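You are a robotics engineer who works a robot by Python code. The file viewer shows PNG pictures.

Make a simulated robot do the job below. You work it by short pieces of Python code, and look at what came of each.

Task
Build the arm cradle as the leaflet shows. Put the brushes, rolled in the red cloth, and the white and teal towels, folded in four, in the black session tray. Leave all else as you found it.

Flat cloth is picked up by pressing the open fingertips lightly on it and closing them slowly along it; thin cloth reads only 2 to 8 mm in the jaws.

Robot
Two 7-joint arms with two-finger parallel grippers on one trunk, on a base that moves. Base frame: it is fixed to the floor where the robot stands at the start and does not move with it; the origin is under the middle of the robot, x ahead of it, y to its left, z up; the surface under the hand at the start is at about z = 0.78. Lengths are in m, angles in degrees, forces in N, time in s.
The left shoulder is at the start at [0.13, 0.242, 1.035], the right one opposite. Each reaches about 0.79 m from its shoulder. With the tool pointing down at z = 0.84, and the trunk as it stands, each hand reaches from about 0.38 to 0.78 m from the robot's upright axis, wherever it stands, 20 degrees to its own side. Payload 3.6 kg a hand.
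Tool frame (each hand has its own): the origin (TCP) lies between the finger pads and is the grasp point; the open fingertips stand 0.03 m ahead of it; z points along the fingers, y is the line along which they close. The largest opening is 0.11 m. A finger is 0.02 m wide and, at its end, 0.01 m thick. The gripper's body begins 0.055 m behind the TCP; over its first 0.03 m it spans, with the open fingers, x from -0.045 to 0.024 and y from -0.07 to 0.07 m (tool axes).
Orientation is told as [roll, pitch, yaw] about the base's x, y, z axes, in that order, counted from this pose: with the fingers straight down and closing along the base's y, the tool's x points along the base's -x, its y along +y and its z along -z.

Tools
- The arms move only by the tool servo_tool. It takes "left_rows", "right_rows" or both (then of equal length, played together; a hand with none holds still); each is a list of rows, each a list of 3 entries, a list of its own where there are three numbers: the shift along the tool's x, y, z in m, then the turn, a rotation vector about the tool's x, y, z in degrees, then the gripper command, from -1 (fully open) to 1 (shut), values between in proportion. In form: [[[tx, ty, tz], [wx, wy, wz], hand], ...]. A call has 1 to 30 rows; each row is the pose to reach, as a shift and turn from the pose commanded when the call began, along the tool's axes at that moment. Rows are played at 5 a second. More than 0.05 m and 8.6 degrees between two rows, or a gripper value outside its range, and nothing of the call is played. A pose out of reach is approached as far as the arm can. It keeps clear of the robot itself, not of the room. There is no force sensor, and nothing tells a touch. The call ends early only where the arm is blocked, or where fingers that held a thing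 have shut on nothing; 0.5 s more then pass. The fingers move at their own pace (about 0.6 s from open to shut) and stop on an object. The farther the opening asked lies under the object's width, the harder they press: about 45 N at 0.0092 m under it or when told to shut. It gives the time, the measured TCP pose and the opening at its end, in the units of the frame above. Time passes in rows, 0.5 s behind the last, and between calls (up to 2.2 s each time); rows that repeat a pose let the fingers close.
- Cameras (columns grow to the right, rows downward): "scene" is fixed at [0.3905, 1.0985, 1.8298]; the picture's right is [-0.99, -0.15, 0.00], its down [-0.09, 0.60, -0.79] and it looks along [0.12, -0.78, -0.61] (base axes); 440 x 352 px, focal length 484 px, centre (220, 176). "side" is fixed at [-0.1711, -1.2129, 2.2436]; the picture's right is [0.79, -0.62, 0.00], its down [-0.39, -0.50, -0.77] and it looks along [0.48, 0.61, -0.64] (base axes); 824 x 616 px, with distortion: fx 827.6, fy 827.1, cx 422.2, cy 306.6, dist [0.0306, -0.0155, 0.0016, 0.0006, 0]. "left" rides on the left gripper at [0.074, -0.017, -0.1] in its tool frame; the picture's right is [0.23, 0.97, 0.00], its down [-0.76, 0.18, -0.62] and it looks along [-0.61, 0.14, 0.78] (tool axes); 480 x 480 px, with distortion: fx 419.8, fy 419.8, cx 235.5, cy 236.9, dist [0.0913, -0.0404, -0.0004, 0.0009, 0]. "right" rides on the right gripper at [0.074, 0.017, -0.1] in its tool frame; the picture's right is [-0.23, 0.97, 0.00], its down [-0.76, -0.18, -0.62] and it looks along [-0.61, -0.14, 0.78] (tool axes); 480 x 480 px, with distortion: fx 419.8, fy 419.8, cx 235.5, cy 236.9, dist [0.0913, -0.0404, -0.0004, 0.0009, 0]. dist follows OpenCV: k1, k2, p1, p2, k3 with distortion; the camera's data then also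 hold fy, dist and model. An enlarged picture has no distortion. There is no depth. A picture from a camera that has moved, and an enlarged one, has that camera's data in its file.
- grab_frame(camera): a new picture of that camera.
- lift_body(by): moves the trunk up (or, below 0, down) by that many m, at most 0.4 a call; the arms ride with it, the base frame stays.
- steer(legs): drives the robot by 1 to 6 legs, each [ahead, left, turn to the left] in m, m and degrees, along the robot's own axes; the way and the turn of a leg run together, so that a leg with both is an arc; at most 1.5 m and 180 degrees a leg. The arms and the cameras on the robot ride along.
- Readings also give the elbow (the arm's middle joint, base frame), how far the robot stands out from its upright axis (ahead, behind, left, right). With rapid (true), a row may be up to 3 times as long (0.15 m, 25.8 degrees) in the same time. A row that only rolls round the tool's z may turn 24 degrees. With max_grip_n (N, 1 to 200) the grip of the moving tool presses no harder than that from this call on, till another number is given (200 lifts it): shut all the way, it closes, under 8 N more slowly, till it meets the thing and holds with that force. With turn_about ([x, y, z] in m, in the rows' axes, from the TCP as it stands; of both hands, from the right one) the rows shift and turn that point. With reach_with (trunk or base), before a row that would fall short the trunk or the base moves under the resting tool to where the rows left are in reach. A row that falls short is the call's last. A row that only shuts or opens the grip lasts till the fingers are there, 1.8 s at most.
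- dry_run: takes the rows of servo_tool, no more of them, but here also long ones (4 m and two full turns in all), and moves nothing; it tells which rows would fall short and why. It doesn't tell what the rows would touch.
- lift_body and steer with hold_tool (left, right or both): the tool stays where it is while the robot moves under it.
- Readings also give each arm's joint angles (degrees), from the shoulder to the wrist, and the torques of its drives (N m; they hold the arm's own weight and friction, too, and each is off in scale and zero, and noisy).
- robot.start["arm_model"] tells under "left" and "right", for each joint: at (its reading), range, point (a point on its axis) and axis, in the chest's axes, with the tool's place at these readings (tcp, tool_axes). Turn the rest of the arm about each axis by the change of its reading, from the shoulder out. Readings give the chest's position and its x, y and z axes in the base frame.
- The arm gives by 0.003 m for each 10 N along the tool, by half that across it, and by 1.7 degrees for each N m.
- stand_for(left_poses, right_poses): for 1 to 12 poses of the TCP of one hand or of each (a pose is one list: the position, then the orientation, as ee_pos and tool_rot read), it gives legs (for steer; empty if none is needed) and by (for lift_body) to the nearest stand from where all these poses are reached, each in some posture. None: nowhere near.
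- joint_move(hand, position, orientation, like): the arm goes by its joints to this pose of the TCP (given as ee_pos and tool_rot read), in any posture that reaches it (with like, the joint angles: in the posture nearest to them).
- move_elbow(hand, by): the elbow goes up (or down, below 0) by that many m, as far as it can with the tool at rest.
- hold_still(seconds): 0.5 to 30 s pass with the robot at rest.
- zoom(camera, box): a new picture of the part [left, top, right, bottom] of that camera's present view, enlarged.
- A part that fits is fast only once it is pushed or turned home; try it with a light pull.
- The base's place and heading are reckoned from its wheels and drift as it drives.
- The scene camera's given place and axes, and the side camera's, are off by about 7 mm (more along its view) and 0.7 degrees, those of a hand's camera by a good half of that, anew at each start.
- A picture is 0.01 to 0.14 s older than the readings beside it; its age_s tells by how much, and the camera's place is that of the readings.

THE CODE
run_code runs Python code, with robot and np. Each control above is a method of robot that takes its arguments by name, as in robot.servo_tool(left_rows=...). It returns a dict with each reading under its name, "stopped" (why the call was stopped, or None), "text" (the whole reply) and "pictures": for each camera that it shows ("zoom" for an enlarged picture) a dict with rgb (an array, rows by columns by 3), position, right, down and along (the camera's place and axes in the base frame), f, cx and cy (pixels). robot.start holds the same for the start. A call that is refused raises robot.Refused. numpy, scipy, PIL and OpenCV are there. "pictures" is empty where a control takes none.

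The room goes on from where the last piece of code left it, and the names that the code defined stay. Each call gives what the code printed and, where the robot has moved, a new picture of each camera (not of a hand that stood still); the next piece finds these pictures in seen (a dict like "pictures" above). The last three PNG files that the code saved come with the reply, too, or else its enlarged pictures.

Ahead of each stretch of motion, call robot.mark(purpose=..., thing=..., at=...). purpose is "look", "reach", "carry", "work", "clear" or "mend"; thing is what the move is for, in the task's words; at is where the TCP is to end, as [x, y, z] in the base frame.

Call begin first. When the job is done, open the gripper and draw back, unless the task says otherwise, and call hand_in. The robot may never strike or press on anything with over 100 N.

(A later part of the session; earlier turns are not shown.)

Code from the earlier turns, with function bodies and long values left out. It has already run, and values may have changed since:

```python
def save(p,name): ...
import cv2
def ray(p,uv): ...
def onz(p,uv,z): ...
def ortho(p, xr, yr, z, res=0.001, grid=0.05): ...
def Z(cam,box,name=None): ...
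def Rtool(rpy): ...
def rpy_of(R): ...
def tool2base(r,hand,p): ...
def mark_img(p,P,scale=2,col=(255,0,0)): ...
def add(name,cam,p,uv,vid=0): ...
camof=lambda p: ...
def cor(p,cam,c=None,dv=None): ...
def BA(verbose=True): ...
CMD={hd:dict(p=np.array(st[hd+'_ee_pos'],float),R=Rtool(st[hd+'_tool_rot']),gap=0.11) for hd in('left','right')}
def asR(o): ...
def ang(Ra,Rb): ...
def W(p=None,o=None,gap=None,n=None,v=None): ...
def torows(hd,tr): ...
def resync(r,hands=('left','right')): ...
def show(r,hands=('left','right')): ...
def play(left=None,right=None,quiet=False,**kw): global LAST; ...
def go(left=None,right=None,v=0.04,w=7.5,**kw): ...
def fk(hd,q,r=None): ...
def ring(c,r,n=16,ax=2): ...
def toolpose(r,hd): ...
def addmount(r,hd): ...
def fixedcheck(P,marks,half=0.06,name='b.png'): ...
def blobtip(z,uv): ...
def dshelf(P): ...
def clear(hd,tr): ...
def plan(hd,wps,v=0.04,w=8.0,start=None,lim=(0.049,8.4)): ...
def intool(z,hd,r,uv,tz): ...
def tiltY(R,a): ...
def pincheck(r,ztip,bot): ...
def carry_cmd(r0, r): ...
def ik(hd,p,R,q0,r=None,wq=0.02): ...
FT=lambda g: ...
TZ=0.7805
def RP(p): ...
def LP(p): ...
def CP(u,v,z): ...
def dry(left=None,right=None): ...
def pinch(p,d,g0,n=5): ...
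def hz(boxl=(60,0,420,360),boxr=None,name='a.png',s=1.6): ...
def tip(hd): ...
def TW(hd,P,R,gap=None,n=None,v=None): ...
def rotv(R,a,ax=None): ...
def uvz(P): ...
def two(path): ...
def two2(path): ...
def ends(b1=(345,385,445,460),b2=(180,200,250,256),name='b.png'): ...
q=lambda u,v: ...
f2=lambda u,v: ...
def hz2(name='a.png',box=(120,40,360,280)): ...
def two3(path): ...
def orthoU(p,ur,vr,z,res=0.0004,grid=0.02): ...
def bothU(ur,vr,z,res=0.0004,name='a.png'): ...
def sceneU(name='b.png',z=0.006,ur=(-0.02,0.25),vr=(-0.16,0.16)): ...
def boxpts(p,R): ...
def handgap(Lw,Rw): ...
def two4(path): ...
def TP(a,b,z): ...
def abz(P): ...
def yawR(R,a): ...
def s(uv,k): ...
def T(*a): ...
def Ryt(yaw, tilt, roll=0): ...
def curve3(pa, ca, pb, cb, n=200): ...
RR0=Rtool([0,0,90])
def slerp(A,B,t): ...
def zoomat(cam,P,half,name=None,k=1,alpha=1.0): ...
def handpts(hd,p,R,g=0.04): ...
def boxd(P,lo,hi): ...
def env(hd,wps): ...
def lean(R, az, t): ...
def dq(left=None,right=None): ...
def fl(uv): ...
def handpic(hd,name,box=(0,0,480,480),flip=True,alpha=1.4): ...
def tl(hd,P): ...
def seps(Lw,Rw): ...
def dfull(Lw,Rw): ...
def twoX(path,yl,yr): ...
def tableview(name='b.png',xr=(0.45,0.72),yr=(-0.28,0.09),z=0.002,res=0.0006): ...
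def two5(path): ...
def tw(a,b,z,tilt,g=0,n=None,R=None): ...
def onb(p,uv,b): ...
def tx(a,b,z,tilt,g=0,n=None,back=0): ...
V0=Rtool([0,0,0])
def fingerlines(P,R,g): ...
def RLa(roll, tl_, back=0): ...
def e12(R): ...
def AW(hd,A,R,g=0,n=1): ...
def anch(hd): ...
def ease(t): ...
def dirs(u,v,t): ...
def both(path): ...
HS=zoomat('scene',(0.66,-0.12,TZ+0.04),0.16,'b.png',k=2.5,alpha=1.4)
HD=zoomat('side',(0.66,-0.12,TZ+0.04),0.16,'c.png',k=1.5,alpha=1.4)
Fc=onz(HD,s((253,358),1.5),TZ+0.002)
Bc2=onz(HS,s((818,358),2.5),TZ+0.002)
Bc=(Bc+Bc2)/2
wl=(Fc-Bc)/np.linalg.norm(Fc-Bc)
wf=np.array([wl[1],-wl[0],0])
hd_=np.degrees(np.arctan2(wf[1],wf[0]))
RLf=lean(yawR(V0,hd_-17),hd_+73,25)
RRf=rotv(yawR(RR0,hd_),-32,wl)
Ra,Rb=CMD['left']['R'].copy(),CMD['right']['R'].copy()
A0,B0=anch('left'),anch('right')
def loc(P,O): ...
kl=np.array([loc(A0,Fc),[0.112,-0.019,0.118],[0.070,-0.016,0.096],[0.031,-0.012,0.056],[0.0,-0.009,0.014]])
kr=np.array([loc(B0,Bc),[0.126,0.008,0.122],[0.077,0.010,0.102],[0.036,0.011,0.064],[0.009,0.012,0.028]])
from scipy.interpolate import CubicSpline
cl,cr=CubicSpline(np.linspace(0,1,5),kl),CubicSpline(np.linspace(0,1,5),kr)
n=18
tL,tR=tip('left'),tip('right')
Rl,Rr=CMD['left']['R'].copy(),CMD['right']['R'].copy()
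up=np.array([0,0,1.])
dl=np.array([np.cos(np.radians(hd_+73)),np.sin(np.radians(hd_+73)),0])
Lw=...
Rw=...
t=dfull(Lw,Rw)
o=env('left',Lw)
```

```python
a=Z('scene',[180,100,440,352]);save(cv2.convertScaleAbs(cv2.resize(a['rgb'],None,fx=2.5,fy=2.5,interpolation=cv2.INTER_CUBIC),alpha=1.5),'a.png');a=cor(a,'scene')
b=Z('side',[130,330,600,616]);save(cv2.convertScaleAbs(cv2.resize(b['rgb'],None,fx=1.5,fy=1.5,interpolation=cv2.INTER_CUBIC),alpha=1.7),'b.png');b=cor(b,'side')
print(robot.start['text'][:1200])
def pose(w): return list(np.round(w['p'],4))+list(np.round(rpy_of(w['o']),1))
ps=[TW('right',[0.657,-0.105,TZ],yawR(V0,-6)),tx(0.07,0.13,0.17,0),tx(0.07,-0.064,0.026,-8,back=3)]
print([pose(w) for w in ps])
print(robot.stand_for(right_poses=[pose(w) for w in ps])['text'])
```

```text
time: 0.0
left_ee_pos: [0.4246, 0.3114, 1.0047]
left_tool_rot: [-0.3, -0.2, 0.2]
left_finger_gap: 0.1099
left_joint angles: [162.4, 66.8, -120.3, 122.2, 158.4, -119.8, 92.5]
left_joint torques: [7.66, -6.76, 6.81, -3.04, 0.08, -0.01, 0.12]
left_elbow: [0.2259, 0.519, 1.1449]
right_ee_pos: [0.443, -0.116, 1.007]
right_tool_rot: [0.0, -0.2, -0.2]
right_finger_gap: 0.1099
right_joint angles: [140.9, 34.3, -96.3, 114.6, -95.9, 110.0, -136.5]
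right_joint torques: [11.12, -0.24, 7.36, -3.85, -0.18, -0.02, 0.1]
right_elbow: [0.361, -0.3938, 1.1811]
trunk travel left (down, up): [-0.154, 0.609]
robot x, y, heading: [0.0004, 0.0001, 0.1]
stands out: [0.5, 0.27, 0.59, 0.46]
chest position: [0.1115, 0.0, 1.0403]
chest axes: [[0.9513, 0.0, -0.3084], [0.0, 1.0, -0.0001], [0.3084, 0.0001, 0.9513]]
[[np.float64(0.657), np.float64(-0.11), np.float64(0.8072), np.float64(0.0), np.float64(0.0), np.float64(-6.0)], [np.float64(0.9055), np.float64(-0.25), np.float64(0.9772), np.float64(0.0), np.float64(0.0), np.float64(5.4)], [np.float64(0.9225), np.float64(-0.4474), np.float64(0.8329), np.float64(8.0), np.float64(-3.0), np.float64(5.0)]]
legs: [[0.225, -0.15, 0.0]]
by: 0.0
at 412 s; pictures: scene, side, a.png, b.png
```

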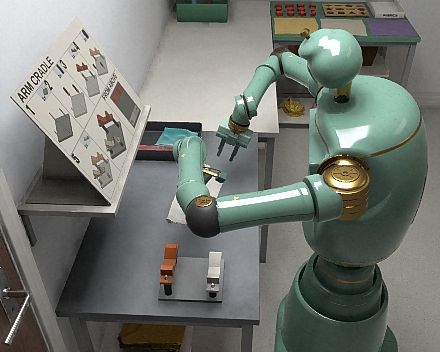

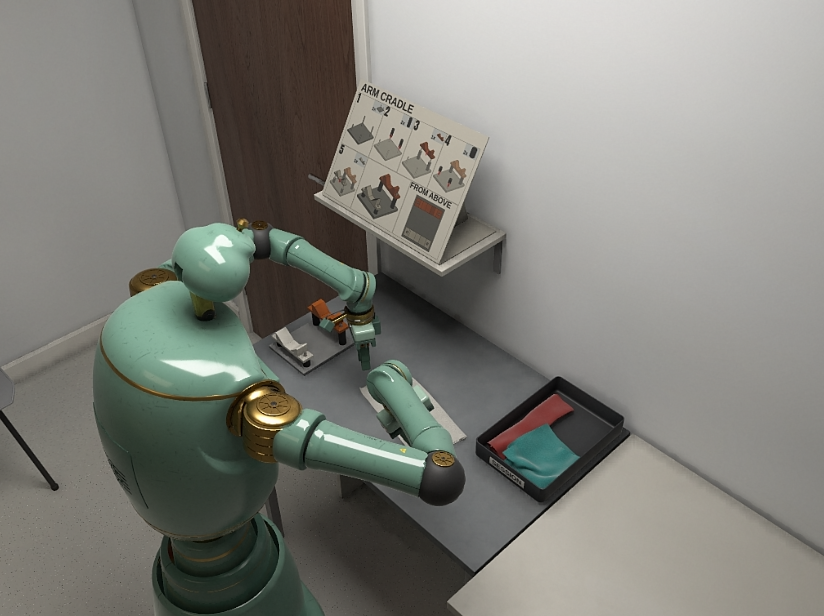

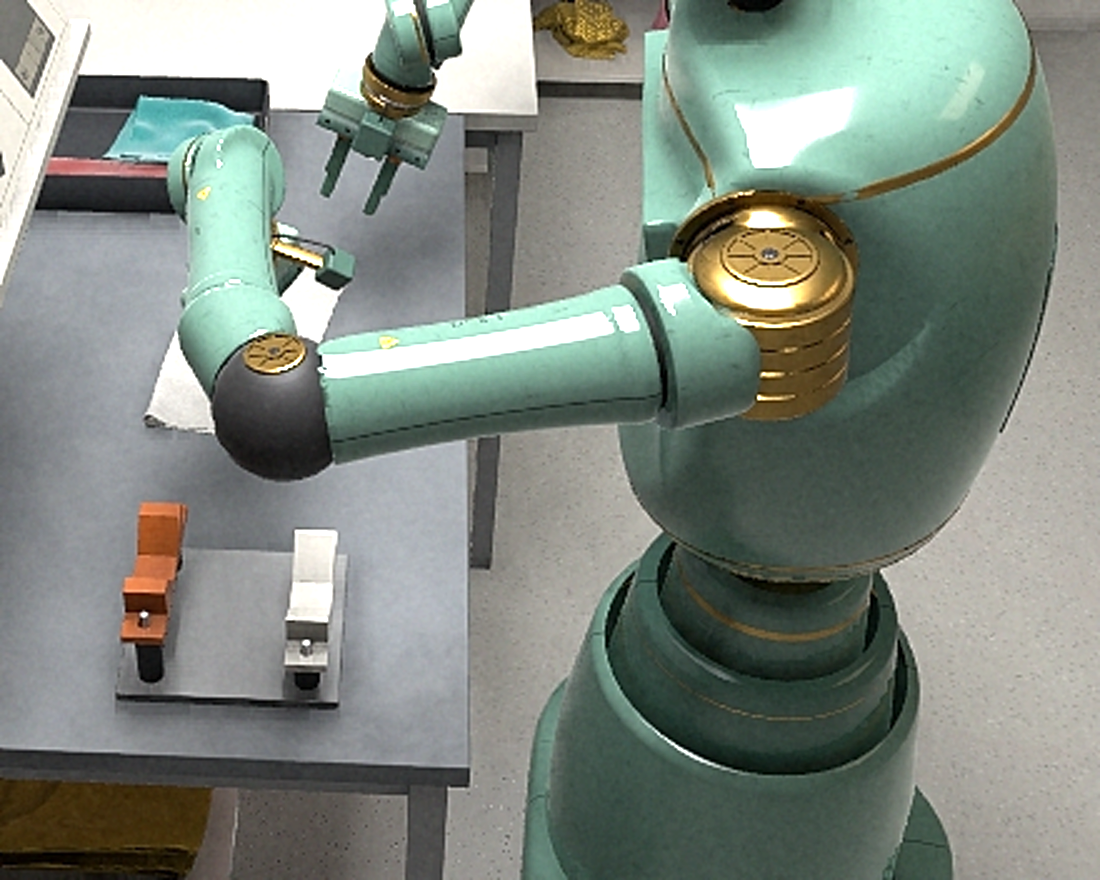

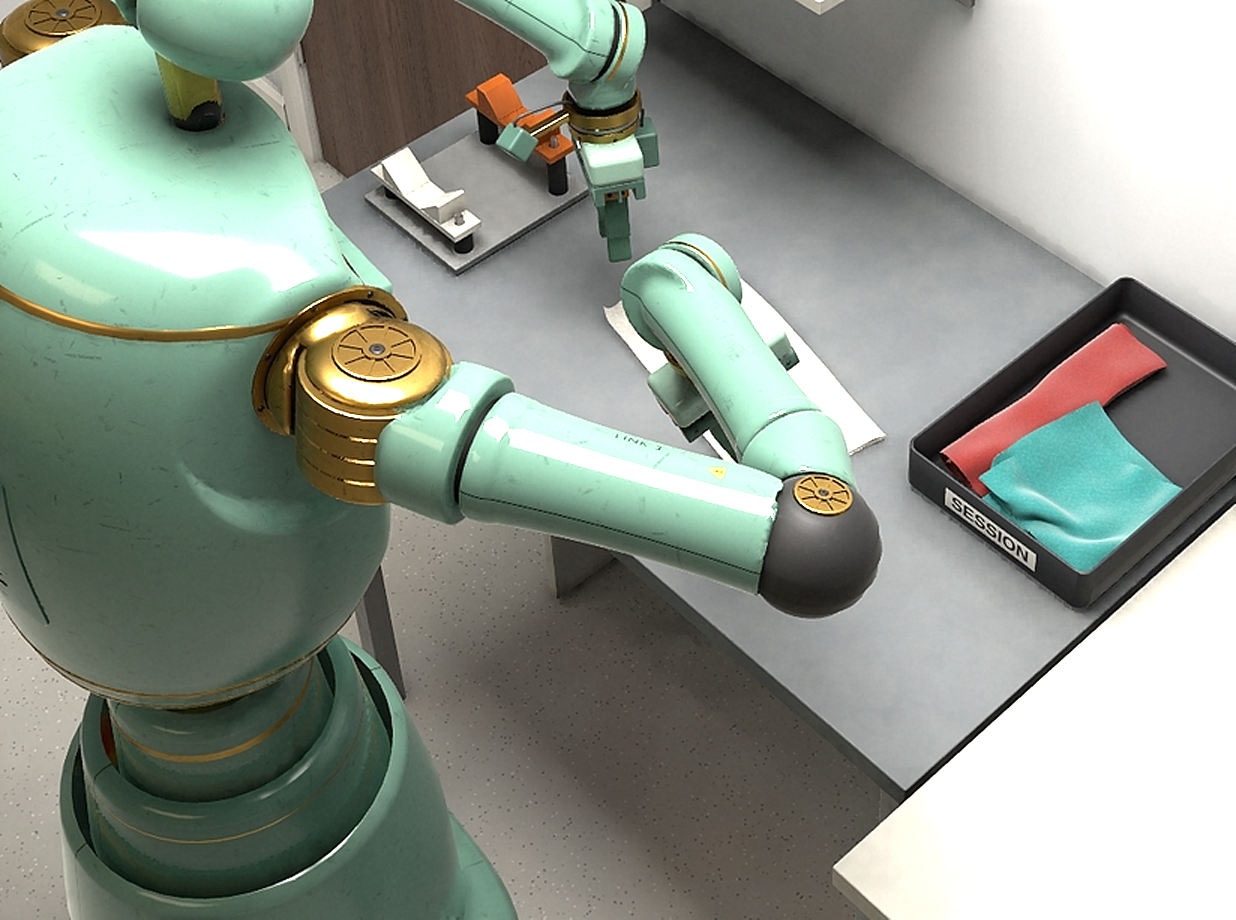

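```python
def ony(p,uv,y):
    o,v=ray(p,uv);return (o+v*(y-o[1])/v[1]).round(3)
print('leg foot (scene)',onz(a,s((482,567),2.5),0).round(3))
print('front-left leg foot (side)',onz(b,s((403,700),1.5),0).round(3),' bin',onz(b,s((558,598),1.5),0).round(3))
print('table front right corner',onz(b,s((902,792),1.5),TZ).round(3),'counter corner',onz(b,s((835,870),1.5),TZ).round(3))
for nm,uv in [('chest plate top',(645,35)),('plate low',(643,220)),('belly',(620,440)),('belly low',(650,515)),('skirt top',(592,640)),('skirt',(548,770)),('base',(526,790))]:
    print(nm,ony(a,s(uv,2.5),0.0),ony(a,s(uv,2.5),-0.1))
for dx,dy,th in [(0.07,-0.2,10),(0.05,-0.22,18),(0.04,-0.24,22),(0.09,-0.2,10)]:
    c=np.array([0.151+dx,dy]);t=np.radians(th);Rm=np.array([[np.cos(t),-np.sin(t)],[np.sin(t),np.cos(t)]])
    sh=np.r_[c+Rm@[0.089,-0.242],1.135]
    ds=[np.linalg.norm(w['p']-0.19*w['o'][:,2]-sh).round(3) for w in ps+[tx(0.07,-0.064,0.026,-15,back=8)]]
    print(dx,dy,th,sh.round(3),ds,'edge x at base y',round(0.40+0.09*(0.33-dy)/0.87,3))
```

```text
leg foot (scene) [ 0.434 -0.554  0.   ]
front-left leg foot (side) [0.451 0.317 0.   ]  bin [0.683 0.325 0.   ]
table front right corner [ 0.488 -0.524  0.78 ] counter corner [ 0.406 -0.542  0.78 ]
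chest plate top [0.329 0.    1.202] [ 0.323 -0.1    1.145]
plate low [0.312 0.    1.035] [ 0.305 -0.1    0.963]
belly [0.307 0.    0.795] [ 0.299 -0.1    0.701]
belly low [0.271 0.    0.706] [ 0.26  -0.1    0.604]
skirt top [0.307 0.    0.525] [ 0.3   -0.1    0.407]
skirt [0.334 0.    0.309] [ 0.329 -0.1    0.171]
base [0.355 0.    0.269] [ 0.352 -0.1    0.128]
0.07 -0.2 10 [ 0.351 -0.423  1.135] [np.float64(0.459), np.float64(0.582), np.float64(0.578), np.float64(0.567)] edge x at base y 0.455
0.05 -0.22 18 [ 0.36  -0.423  1.135] [np.float64(0.452), np.float64(0.573), np.float64(0.569), np.float64(0.557)] edge x at base y 0.457
0.04 -0.24 22 [ 0.364 -0.431  1.135] [np.float64(0.456), np.float64(0.572), np.float64(0.564), np.float64(0.553)] edge x at base y 0.459
0.09 -0.2 10 [ 0.371 -0.423  1.135] [np.float64(0.446), np.float64(0.563), np.float64(0.559), np.float64(0.547)] edge x at base y 0.455
at 412 s; pictures: none, as the robot has not moved
```

```python
Mid=(Fc+Bc)/2+0.066*wf;print(Mid)
RP=yawR(V0,hd_)
Rw=[TW('right',[0.61,-0.18,TZ+0.075],slerp(CMD['right']['R'],RP,0.5),0.05,6),TW('right',Mid+[0,0,0.025],RP,0.066,6)]
Lw=[TW('left',[0.60,0.09,TZ+0.155],lean(yawR(V0,-20),180,3),0.05,4),TW('left',[0.53,0.27,TZ+0.19],lean(yawR(V0,-10),180,5),0.08,8)]
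t=dfull(Lw,Rw);print(t[:300]);o=env('left',Lw);o2=env('right',Rw);print(handgap(Lw,Rw).min())
assert 'every row' in t and o[:,0].min()>0.03
robot.mark(purpose='reach',thing='white towel',at=list(Rw[-1]['p']))
r=go(Lw,Rw)
S_,D_=tableview('a.png',xr=(0.55,0.77),yr=(-0.28,0.07),res=0.00055)
HR=handpic('right','c.png',flip=True,alpha=1.0)
```

```text
[ 0.66058372 -0.10684781  0.7805    ]
every row is in reach
left min cradle 0.066 table 0.099 tray 0.309 shelf 0.087
right min cradle 0.195 table 0.025 tray 0.104 shelf 0.093
0.145
left pos [0.526, 0.269, 1.0024] err mm [-0.4  0.   0.5] rot [1.0, -5.0, -9.9] gap 0.0795 
   q [119.0, 69.2, -97.1, 136.7, 131.9, -109.7, 92.7] tq [8.59, -2.48, 6.25, -2.03, 0.07, -0.14, 0.15] elb [0.3709, 0.523, 1.176]
right pos [0.6596, -0.1119, 0.8317] err mm [-1.  -0.1 -0.5] rot [-0.1, 0.2, -6.5] gap 0.0658 
   q [91.4, 27.3, -97.6, 93.1, 109.0, -94.1, 102.0] tq [14.21, 1.06, 8.34, -0.15, -0.27, 0.08, 0.13] elb [0.524, -0.3601, 1.0839]
t 415.3 chest [0.2198, -0.0003, 1.1405] base [0.1508, 0.001, 0.3] stopped None
at 415 s; pictures: scene, right, left, side, a.png, c.png
```

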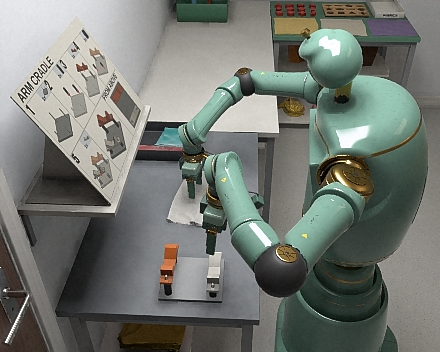

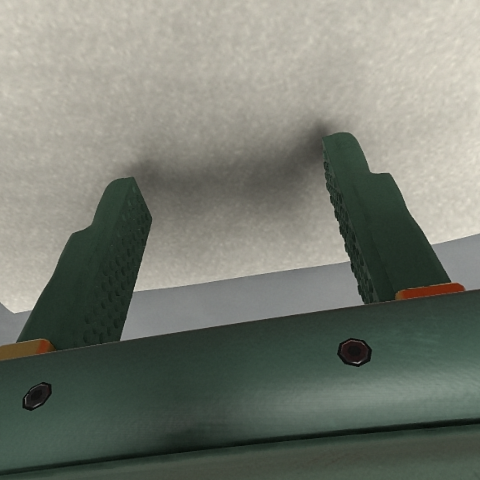

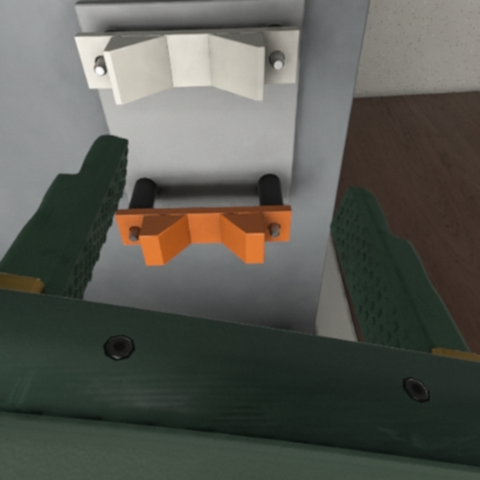

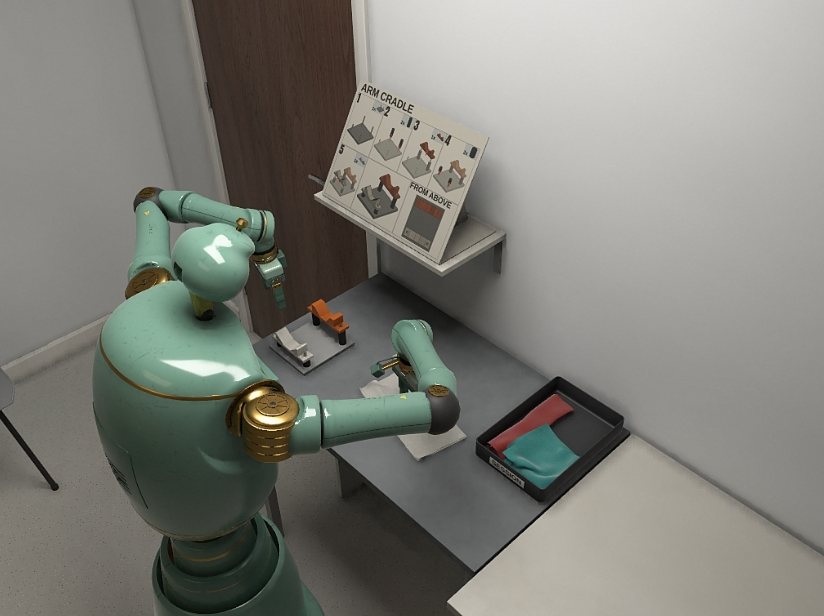

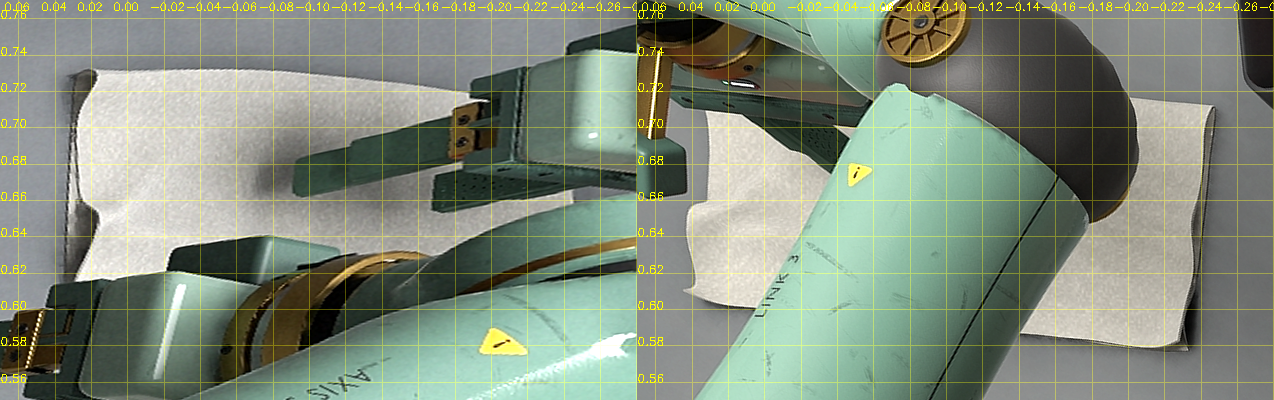

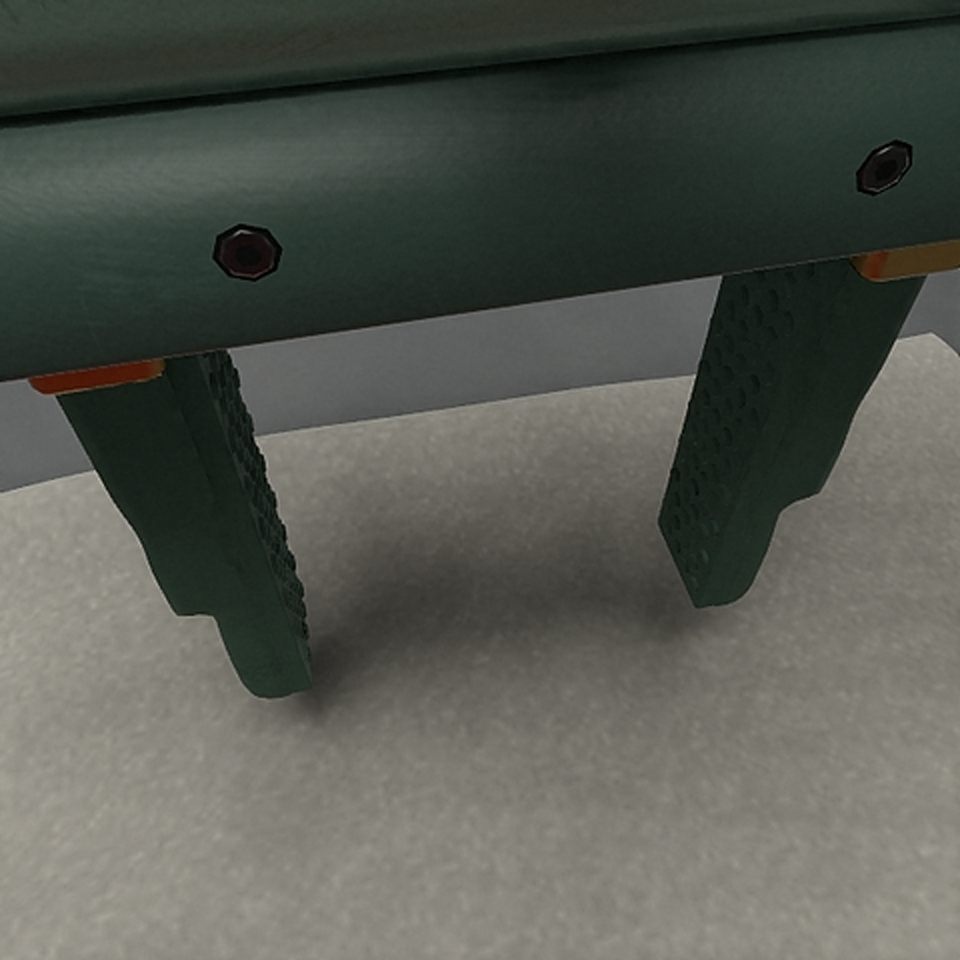

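```python
RP=yawR(V0,-5);Mid=np.array([0.661,-0.1055,TZ])
Rw=[TW('right',Mid+[0,0,0.008],RP,0.066,2),TW('right',Mid+[0,0,0.0005],RP,0.066,2),W(gap=0.066,n=1),W(gap=0.0,n=12),W(gap=0.0,n=2)]
robot.mark(purpose='reach',thing='white towel',at=list(Rw[1]['p']))
r=go(None,Rw)
S_,D_=tableview('a.png',xr=(0.55,0.77),yr=(-0.28,0.07),res=0.00055)
HS=zoomat('scene',Mid+[0,0,0.02],0.12,'b.png',k=2.5,alpha=1.2)
HR=handpic('right','c.png',flip=True,alpha=1.2)
```

```text
right pos [0.6596, -0.1099, 0.8096] err mm [-1.4  0.6  1.9] rot [0.0, -0.2, -5.1] gap 0.0035 
   q [88.6, 26.6, -97.8, 91.4, 105.4, -91.9, 99.3] tq [12.57, 0.77, 6.98, -0.08, -0.09, 0.05, 0.13] elb [0.523, -0.3557, 1.07]
t 426.4 chest [0.2196, 0.0, 1.1405] base [0.1508, 0.001, 0.3] stopped None
at 426 s; pictures: scene, right, side, a.png, b.png, c.png
```

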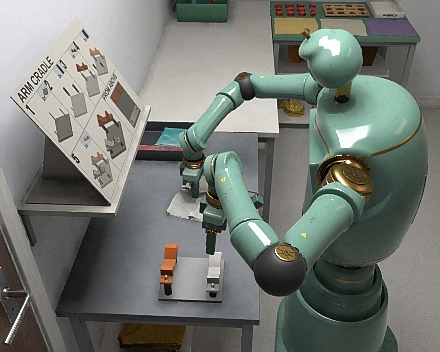

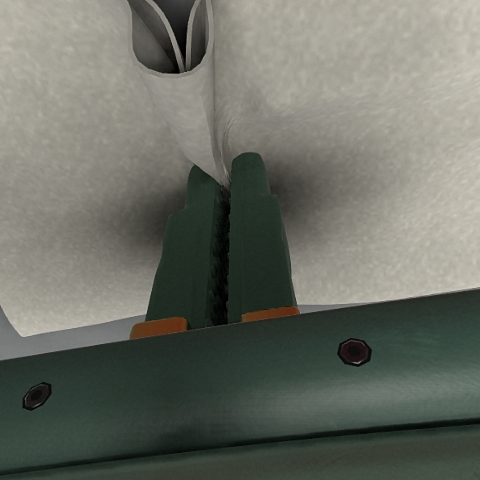

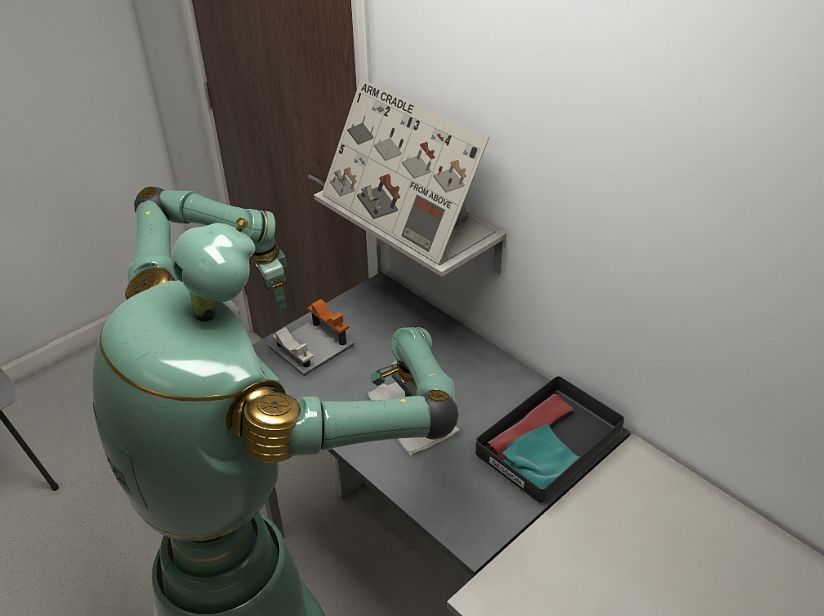

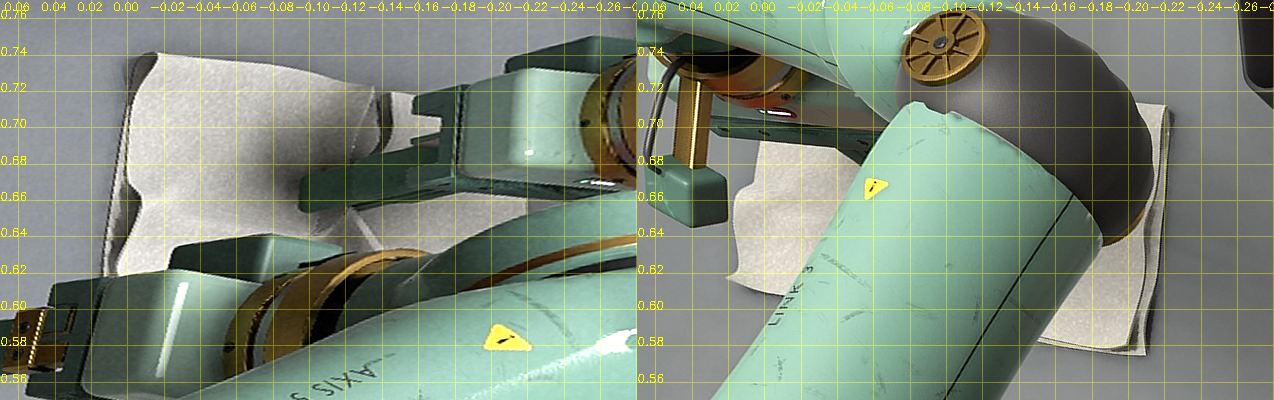

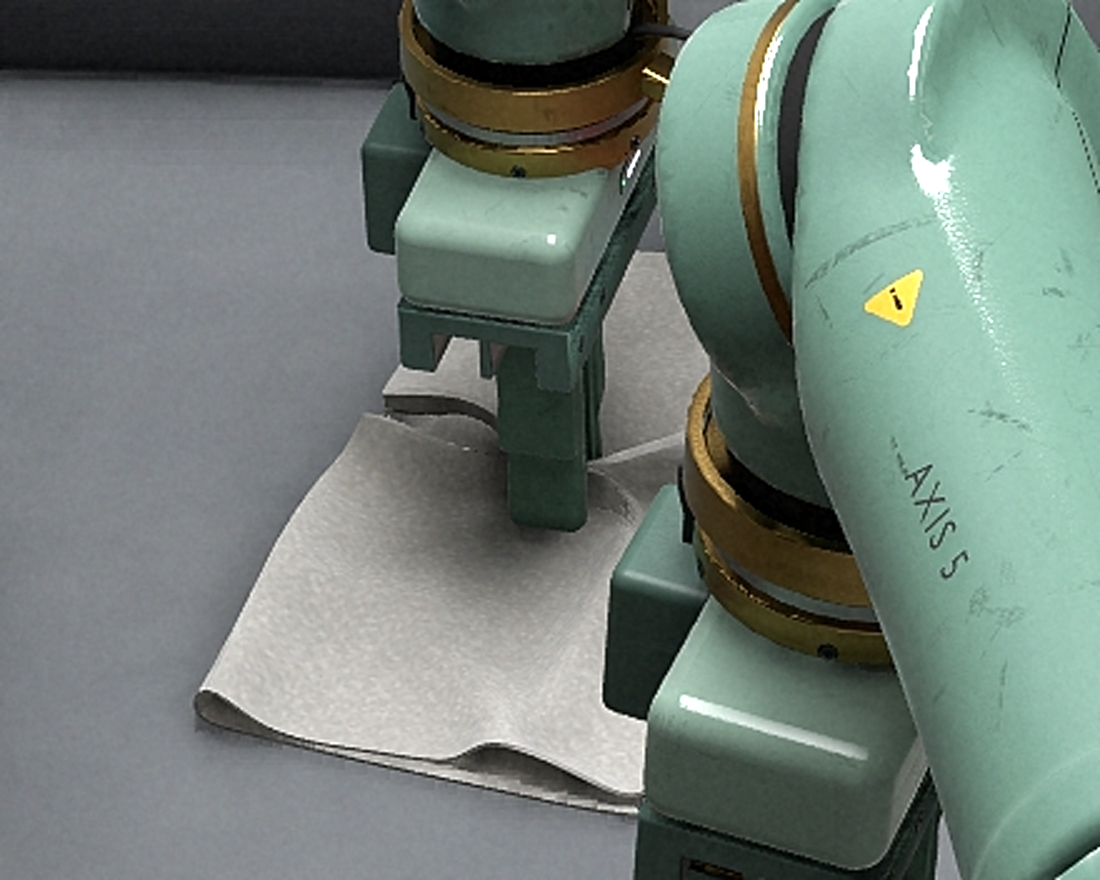

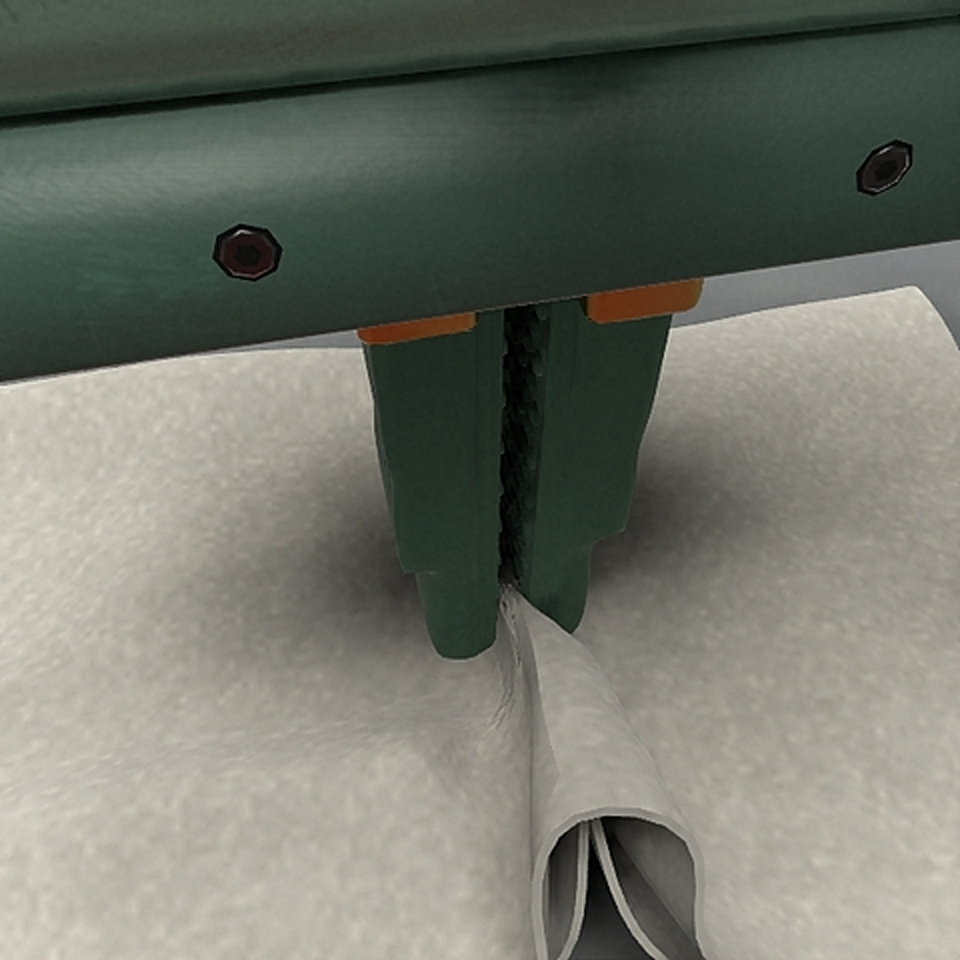

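```python
Rw=[TW('right',Mid+[0,0,0.012],RP,0,2),TW('right',Mid+[0,0,0.10],RP,0,6),TW('right',Mid+[0,0,0.15],RP,0,4)]
t=dq(None,Rw);print(t[:200]);env('right',Rw);assert 'every row' in t
robot.mark(purpose='work',thing='white towel',at=list(Rw[-1]['p']))
r=go(None,Rw)
HS=zoomat('scene',Mid+[0,0,0.09],0.11,'a.png',k=2.5,alpha=1.3)
HD=zoomat('side',Mid+[0,0,0.09],0.11,'b.png',k=1.5,alpha=1.4)
HR=handpic('right','c.png',flip=True,alpha=1.2)
```

```text
every row is in reach
right min cradle 0.194 table 0.006 tray 0.123 shelf 0.067
right pos [0.6599, -0.1105, 0.9579] err mm [-1.1  0.   0.7] rot [0.1, -0.1, -5.3] gap 0.0035 
   q [106.9, 28.8, -95.7, 97.3, 127.5, -104.4, 106.1] tq [14.19, 0.16, 8.58, -1.81, -0.16, -0.05, 0.09] elb [0.5251, -0.367, 1.1631]
t 429.2 chest [0.2197, 0.0, 1.1405] base [0.1508, 0.001, 0.3] stopped None
at 431 s; pictures: scene, right, side, a.png, b.png, c.png
```

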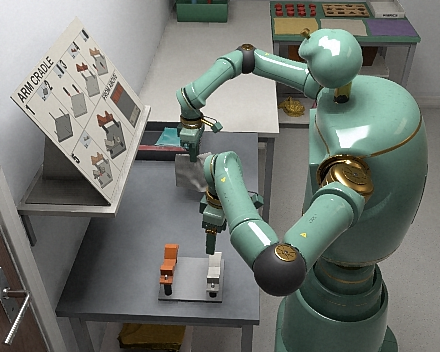

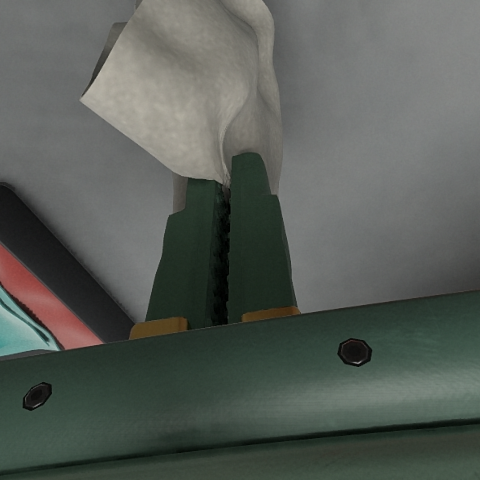

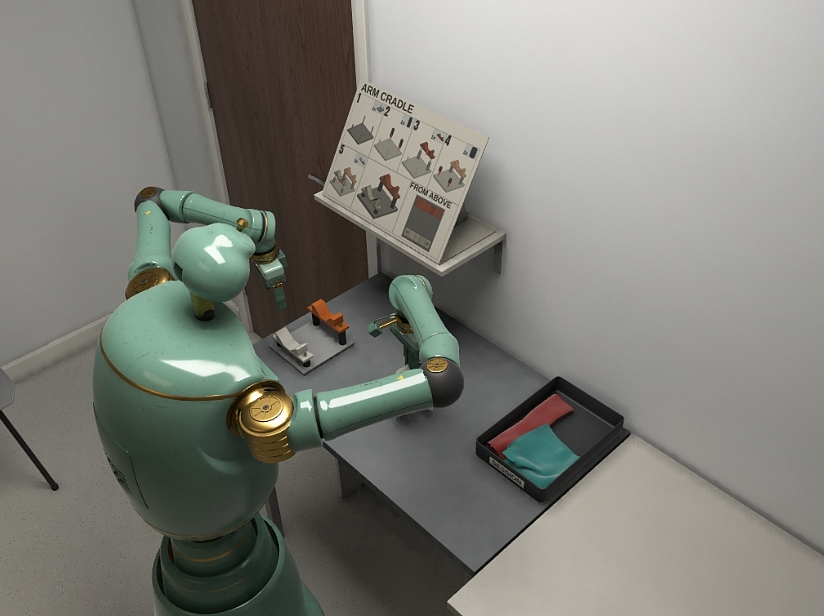

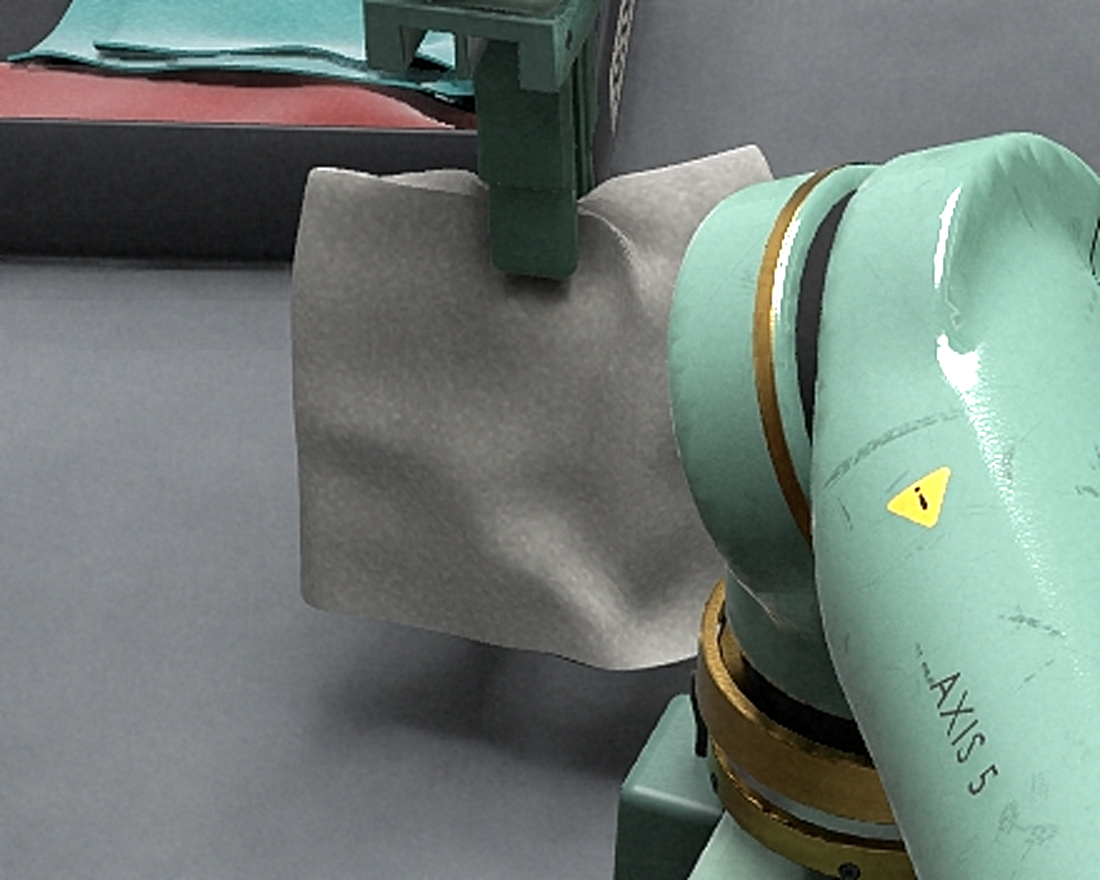

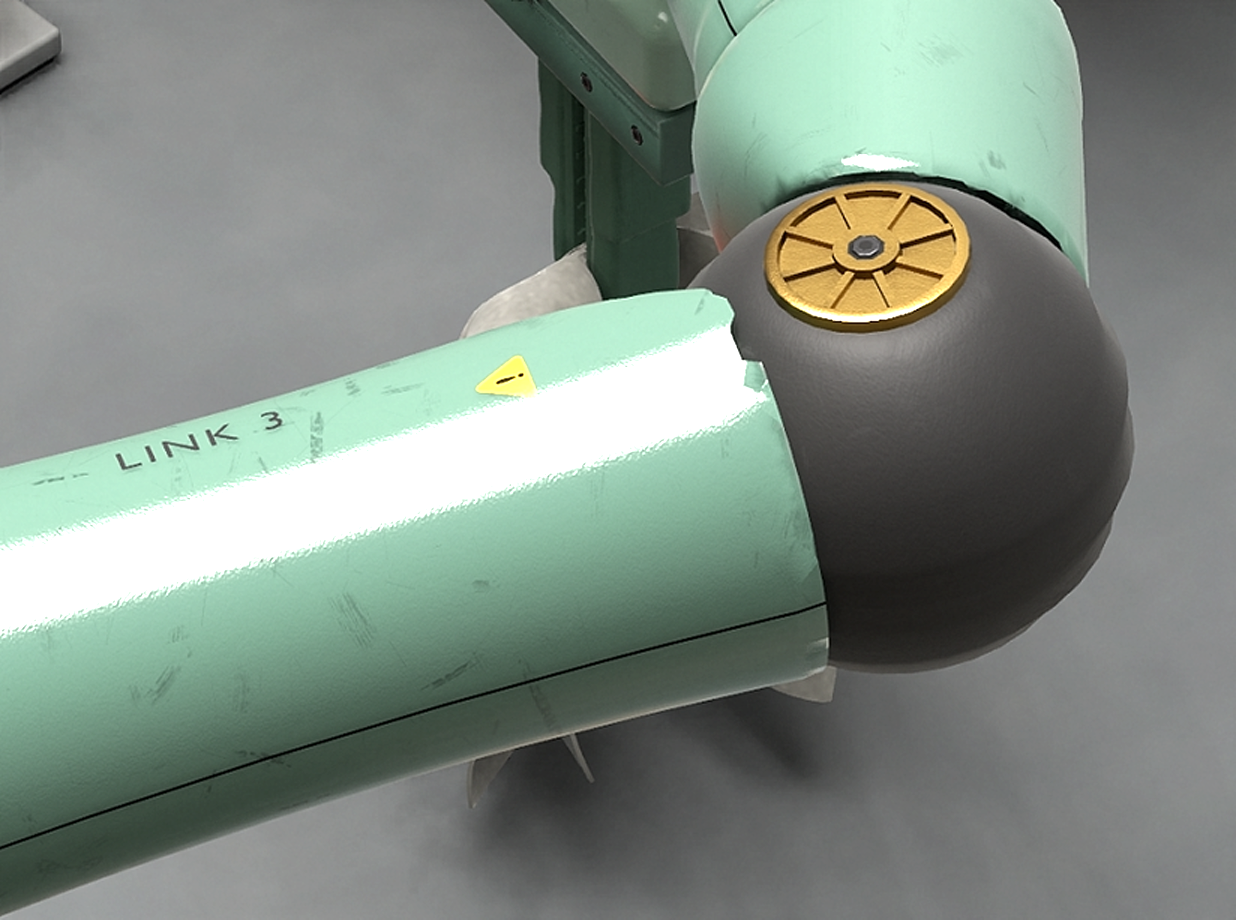

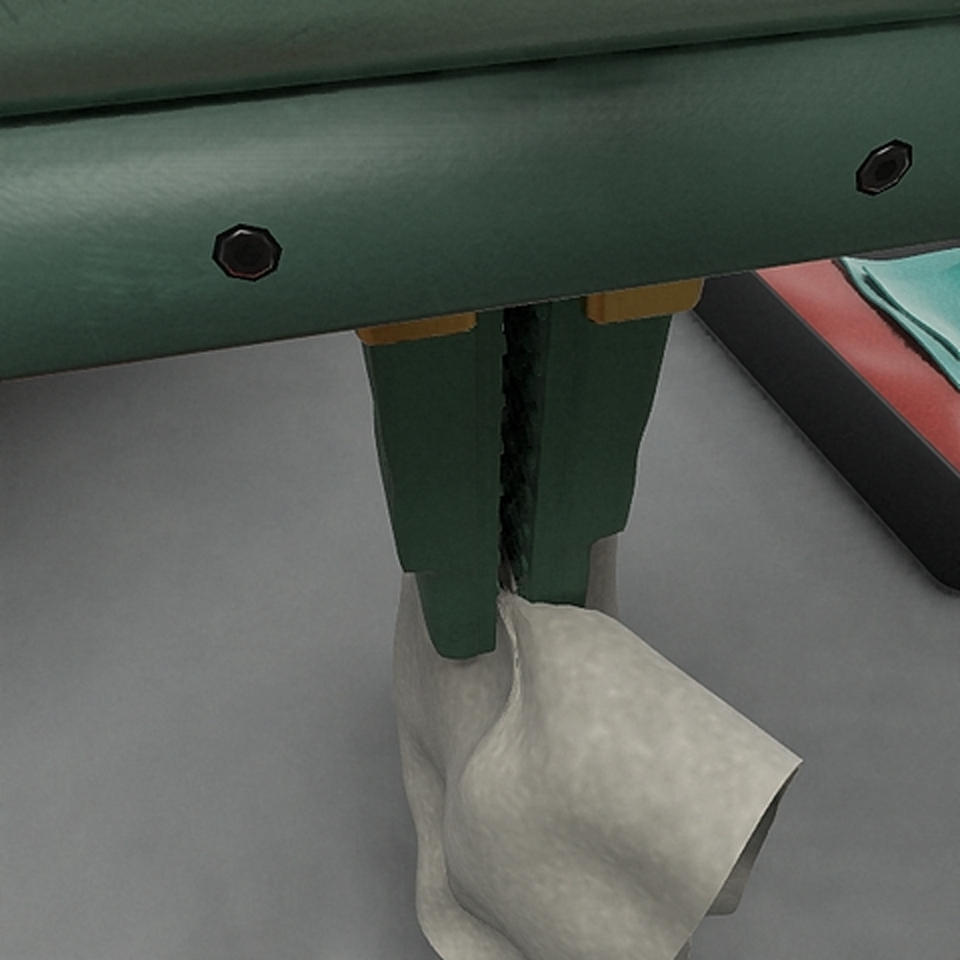

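```python
robot.mark(purpose='carry',thing='white towel',at=[0.75,-0.18,0.958])
r=robot.steer(legs=[[0.058,-0.205,14]]);print(r['text']);LAST=r;resync(r)
T_=tip('right');print(T_)
HS=zoomat('scene',T_-[0,0,0.05],0.11,'a.png',k=2.5,alpha=1.3)
HD=zoomat('side',T_-[0,0,0.05],0.11,'b.png',k=1.5,alpha=1.4)
HL=handpic('left','c.png',flip=True,alpha=1.2)
```

```text
time: 432.6
left_ee_pos: [0.532, 0.1573, 1.0018]
left_tool_rot: [1.1, -4.9, 4.1]
left_finger_gap: 0.0795
left_joint angles: [119.0, 69.0, -97.2, 136.5, 131.9, -109.7, 92.8]
left_joint torques: [8.09, -2.54, 6.63, -1.61, 0.03, -0.1, 0.15]
left_elbow: [0.3202, 0.3661, 1.1761]
right_ee_pos: [0.7526, -0.1781, 0.9568]
right_tool_rot: [0.1, -0.1, 9.1]
right_finger_gap: 0.0035
right_joint angles: [106.9, 28.8, -95.7, 97.4, 127.4, -104.4, 106.0]
right_joint torques: [13.99, 0.74, 9.07, -1.47, -0.19, 0.06, 0.02]
right_elbow: [0.6841, -0.459, 1.1631]
trunk travel left (down, up): [-0.254, 0.509]
robot x, y, heading: [0.2295, -0.1944, 13.9]
stands out: [0.56, 0.31, 0.59, 0.43]
chest position: [0.2993, -0.178, 1.1403]
chest axes: [[0.952, 0.2377, -0.1929], [-0.2421, 0.9702, 0.0006], [0.1873, 0.0462, 0.9812]]
[ 0.75264342 -0.17304002  0.93010009]
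at 434 s; pictures: scene, right, left, side, a.png, b.png, c.png
```

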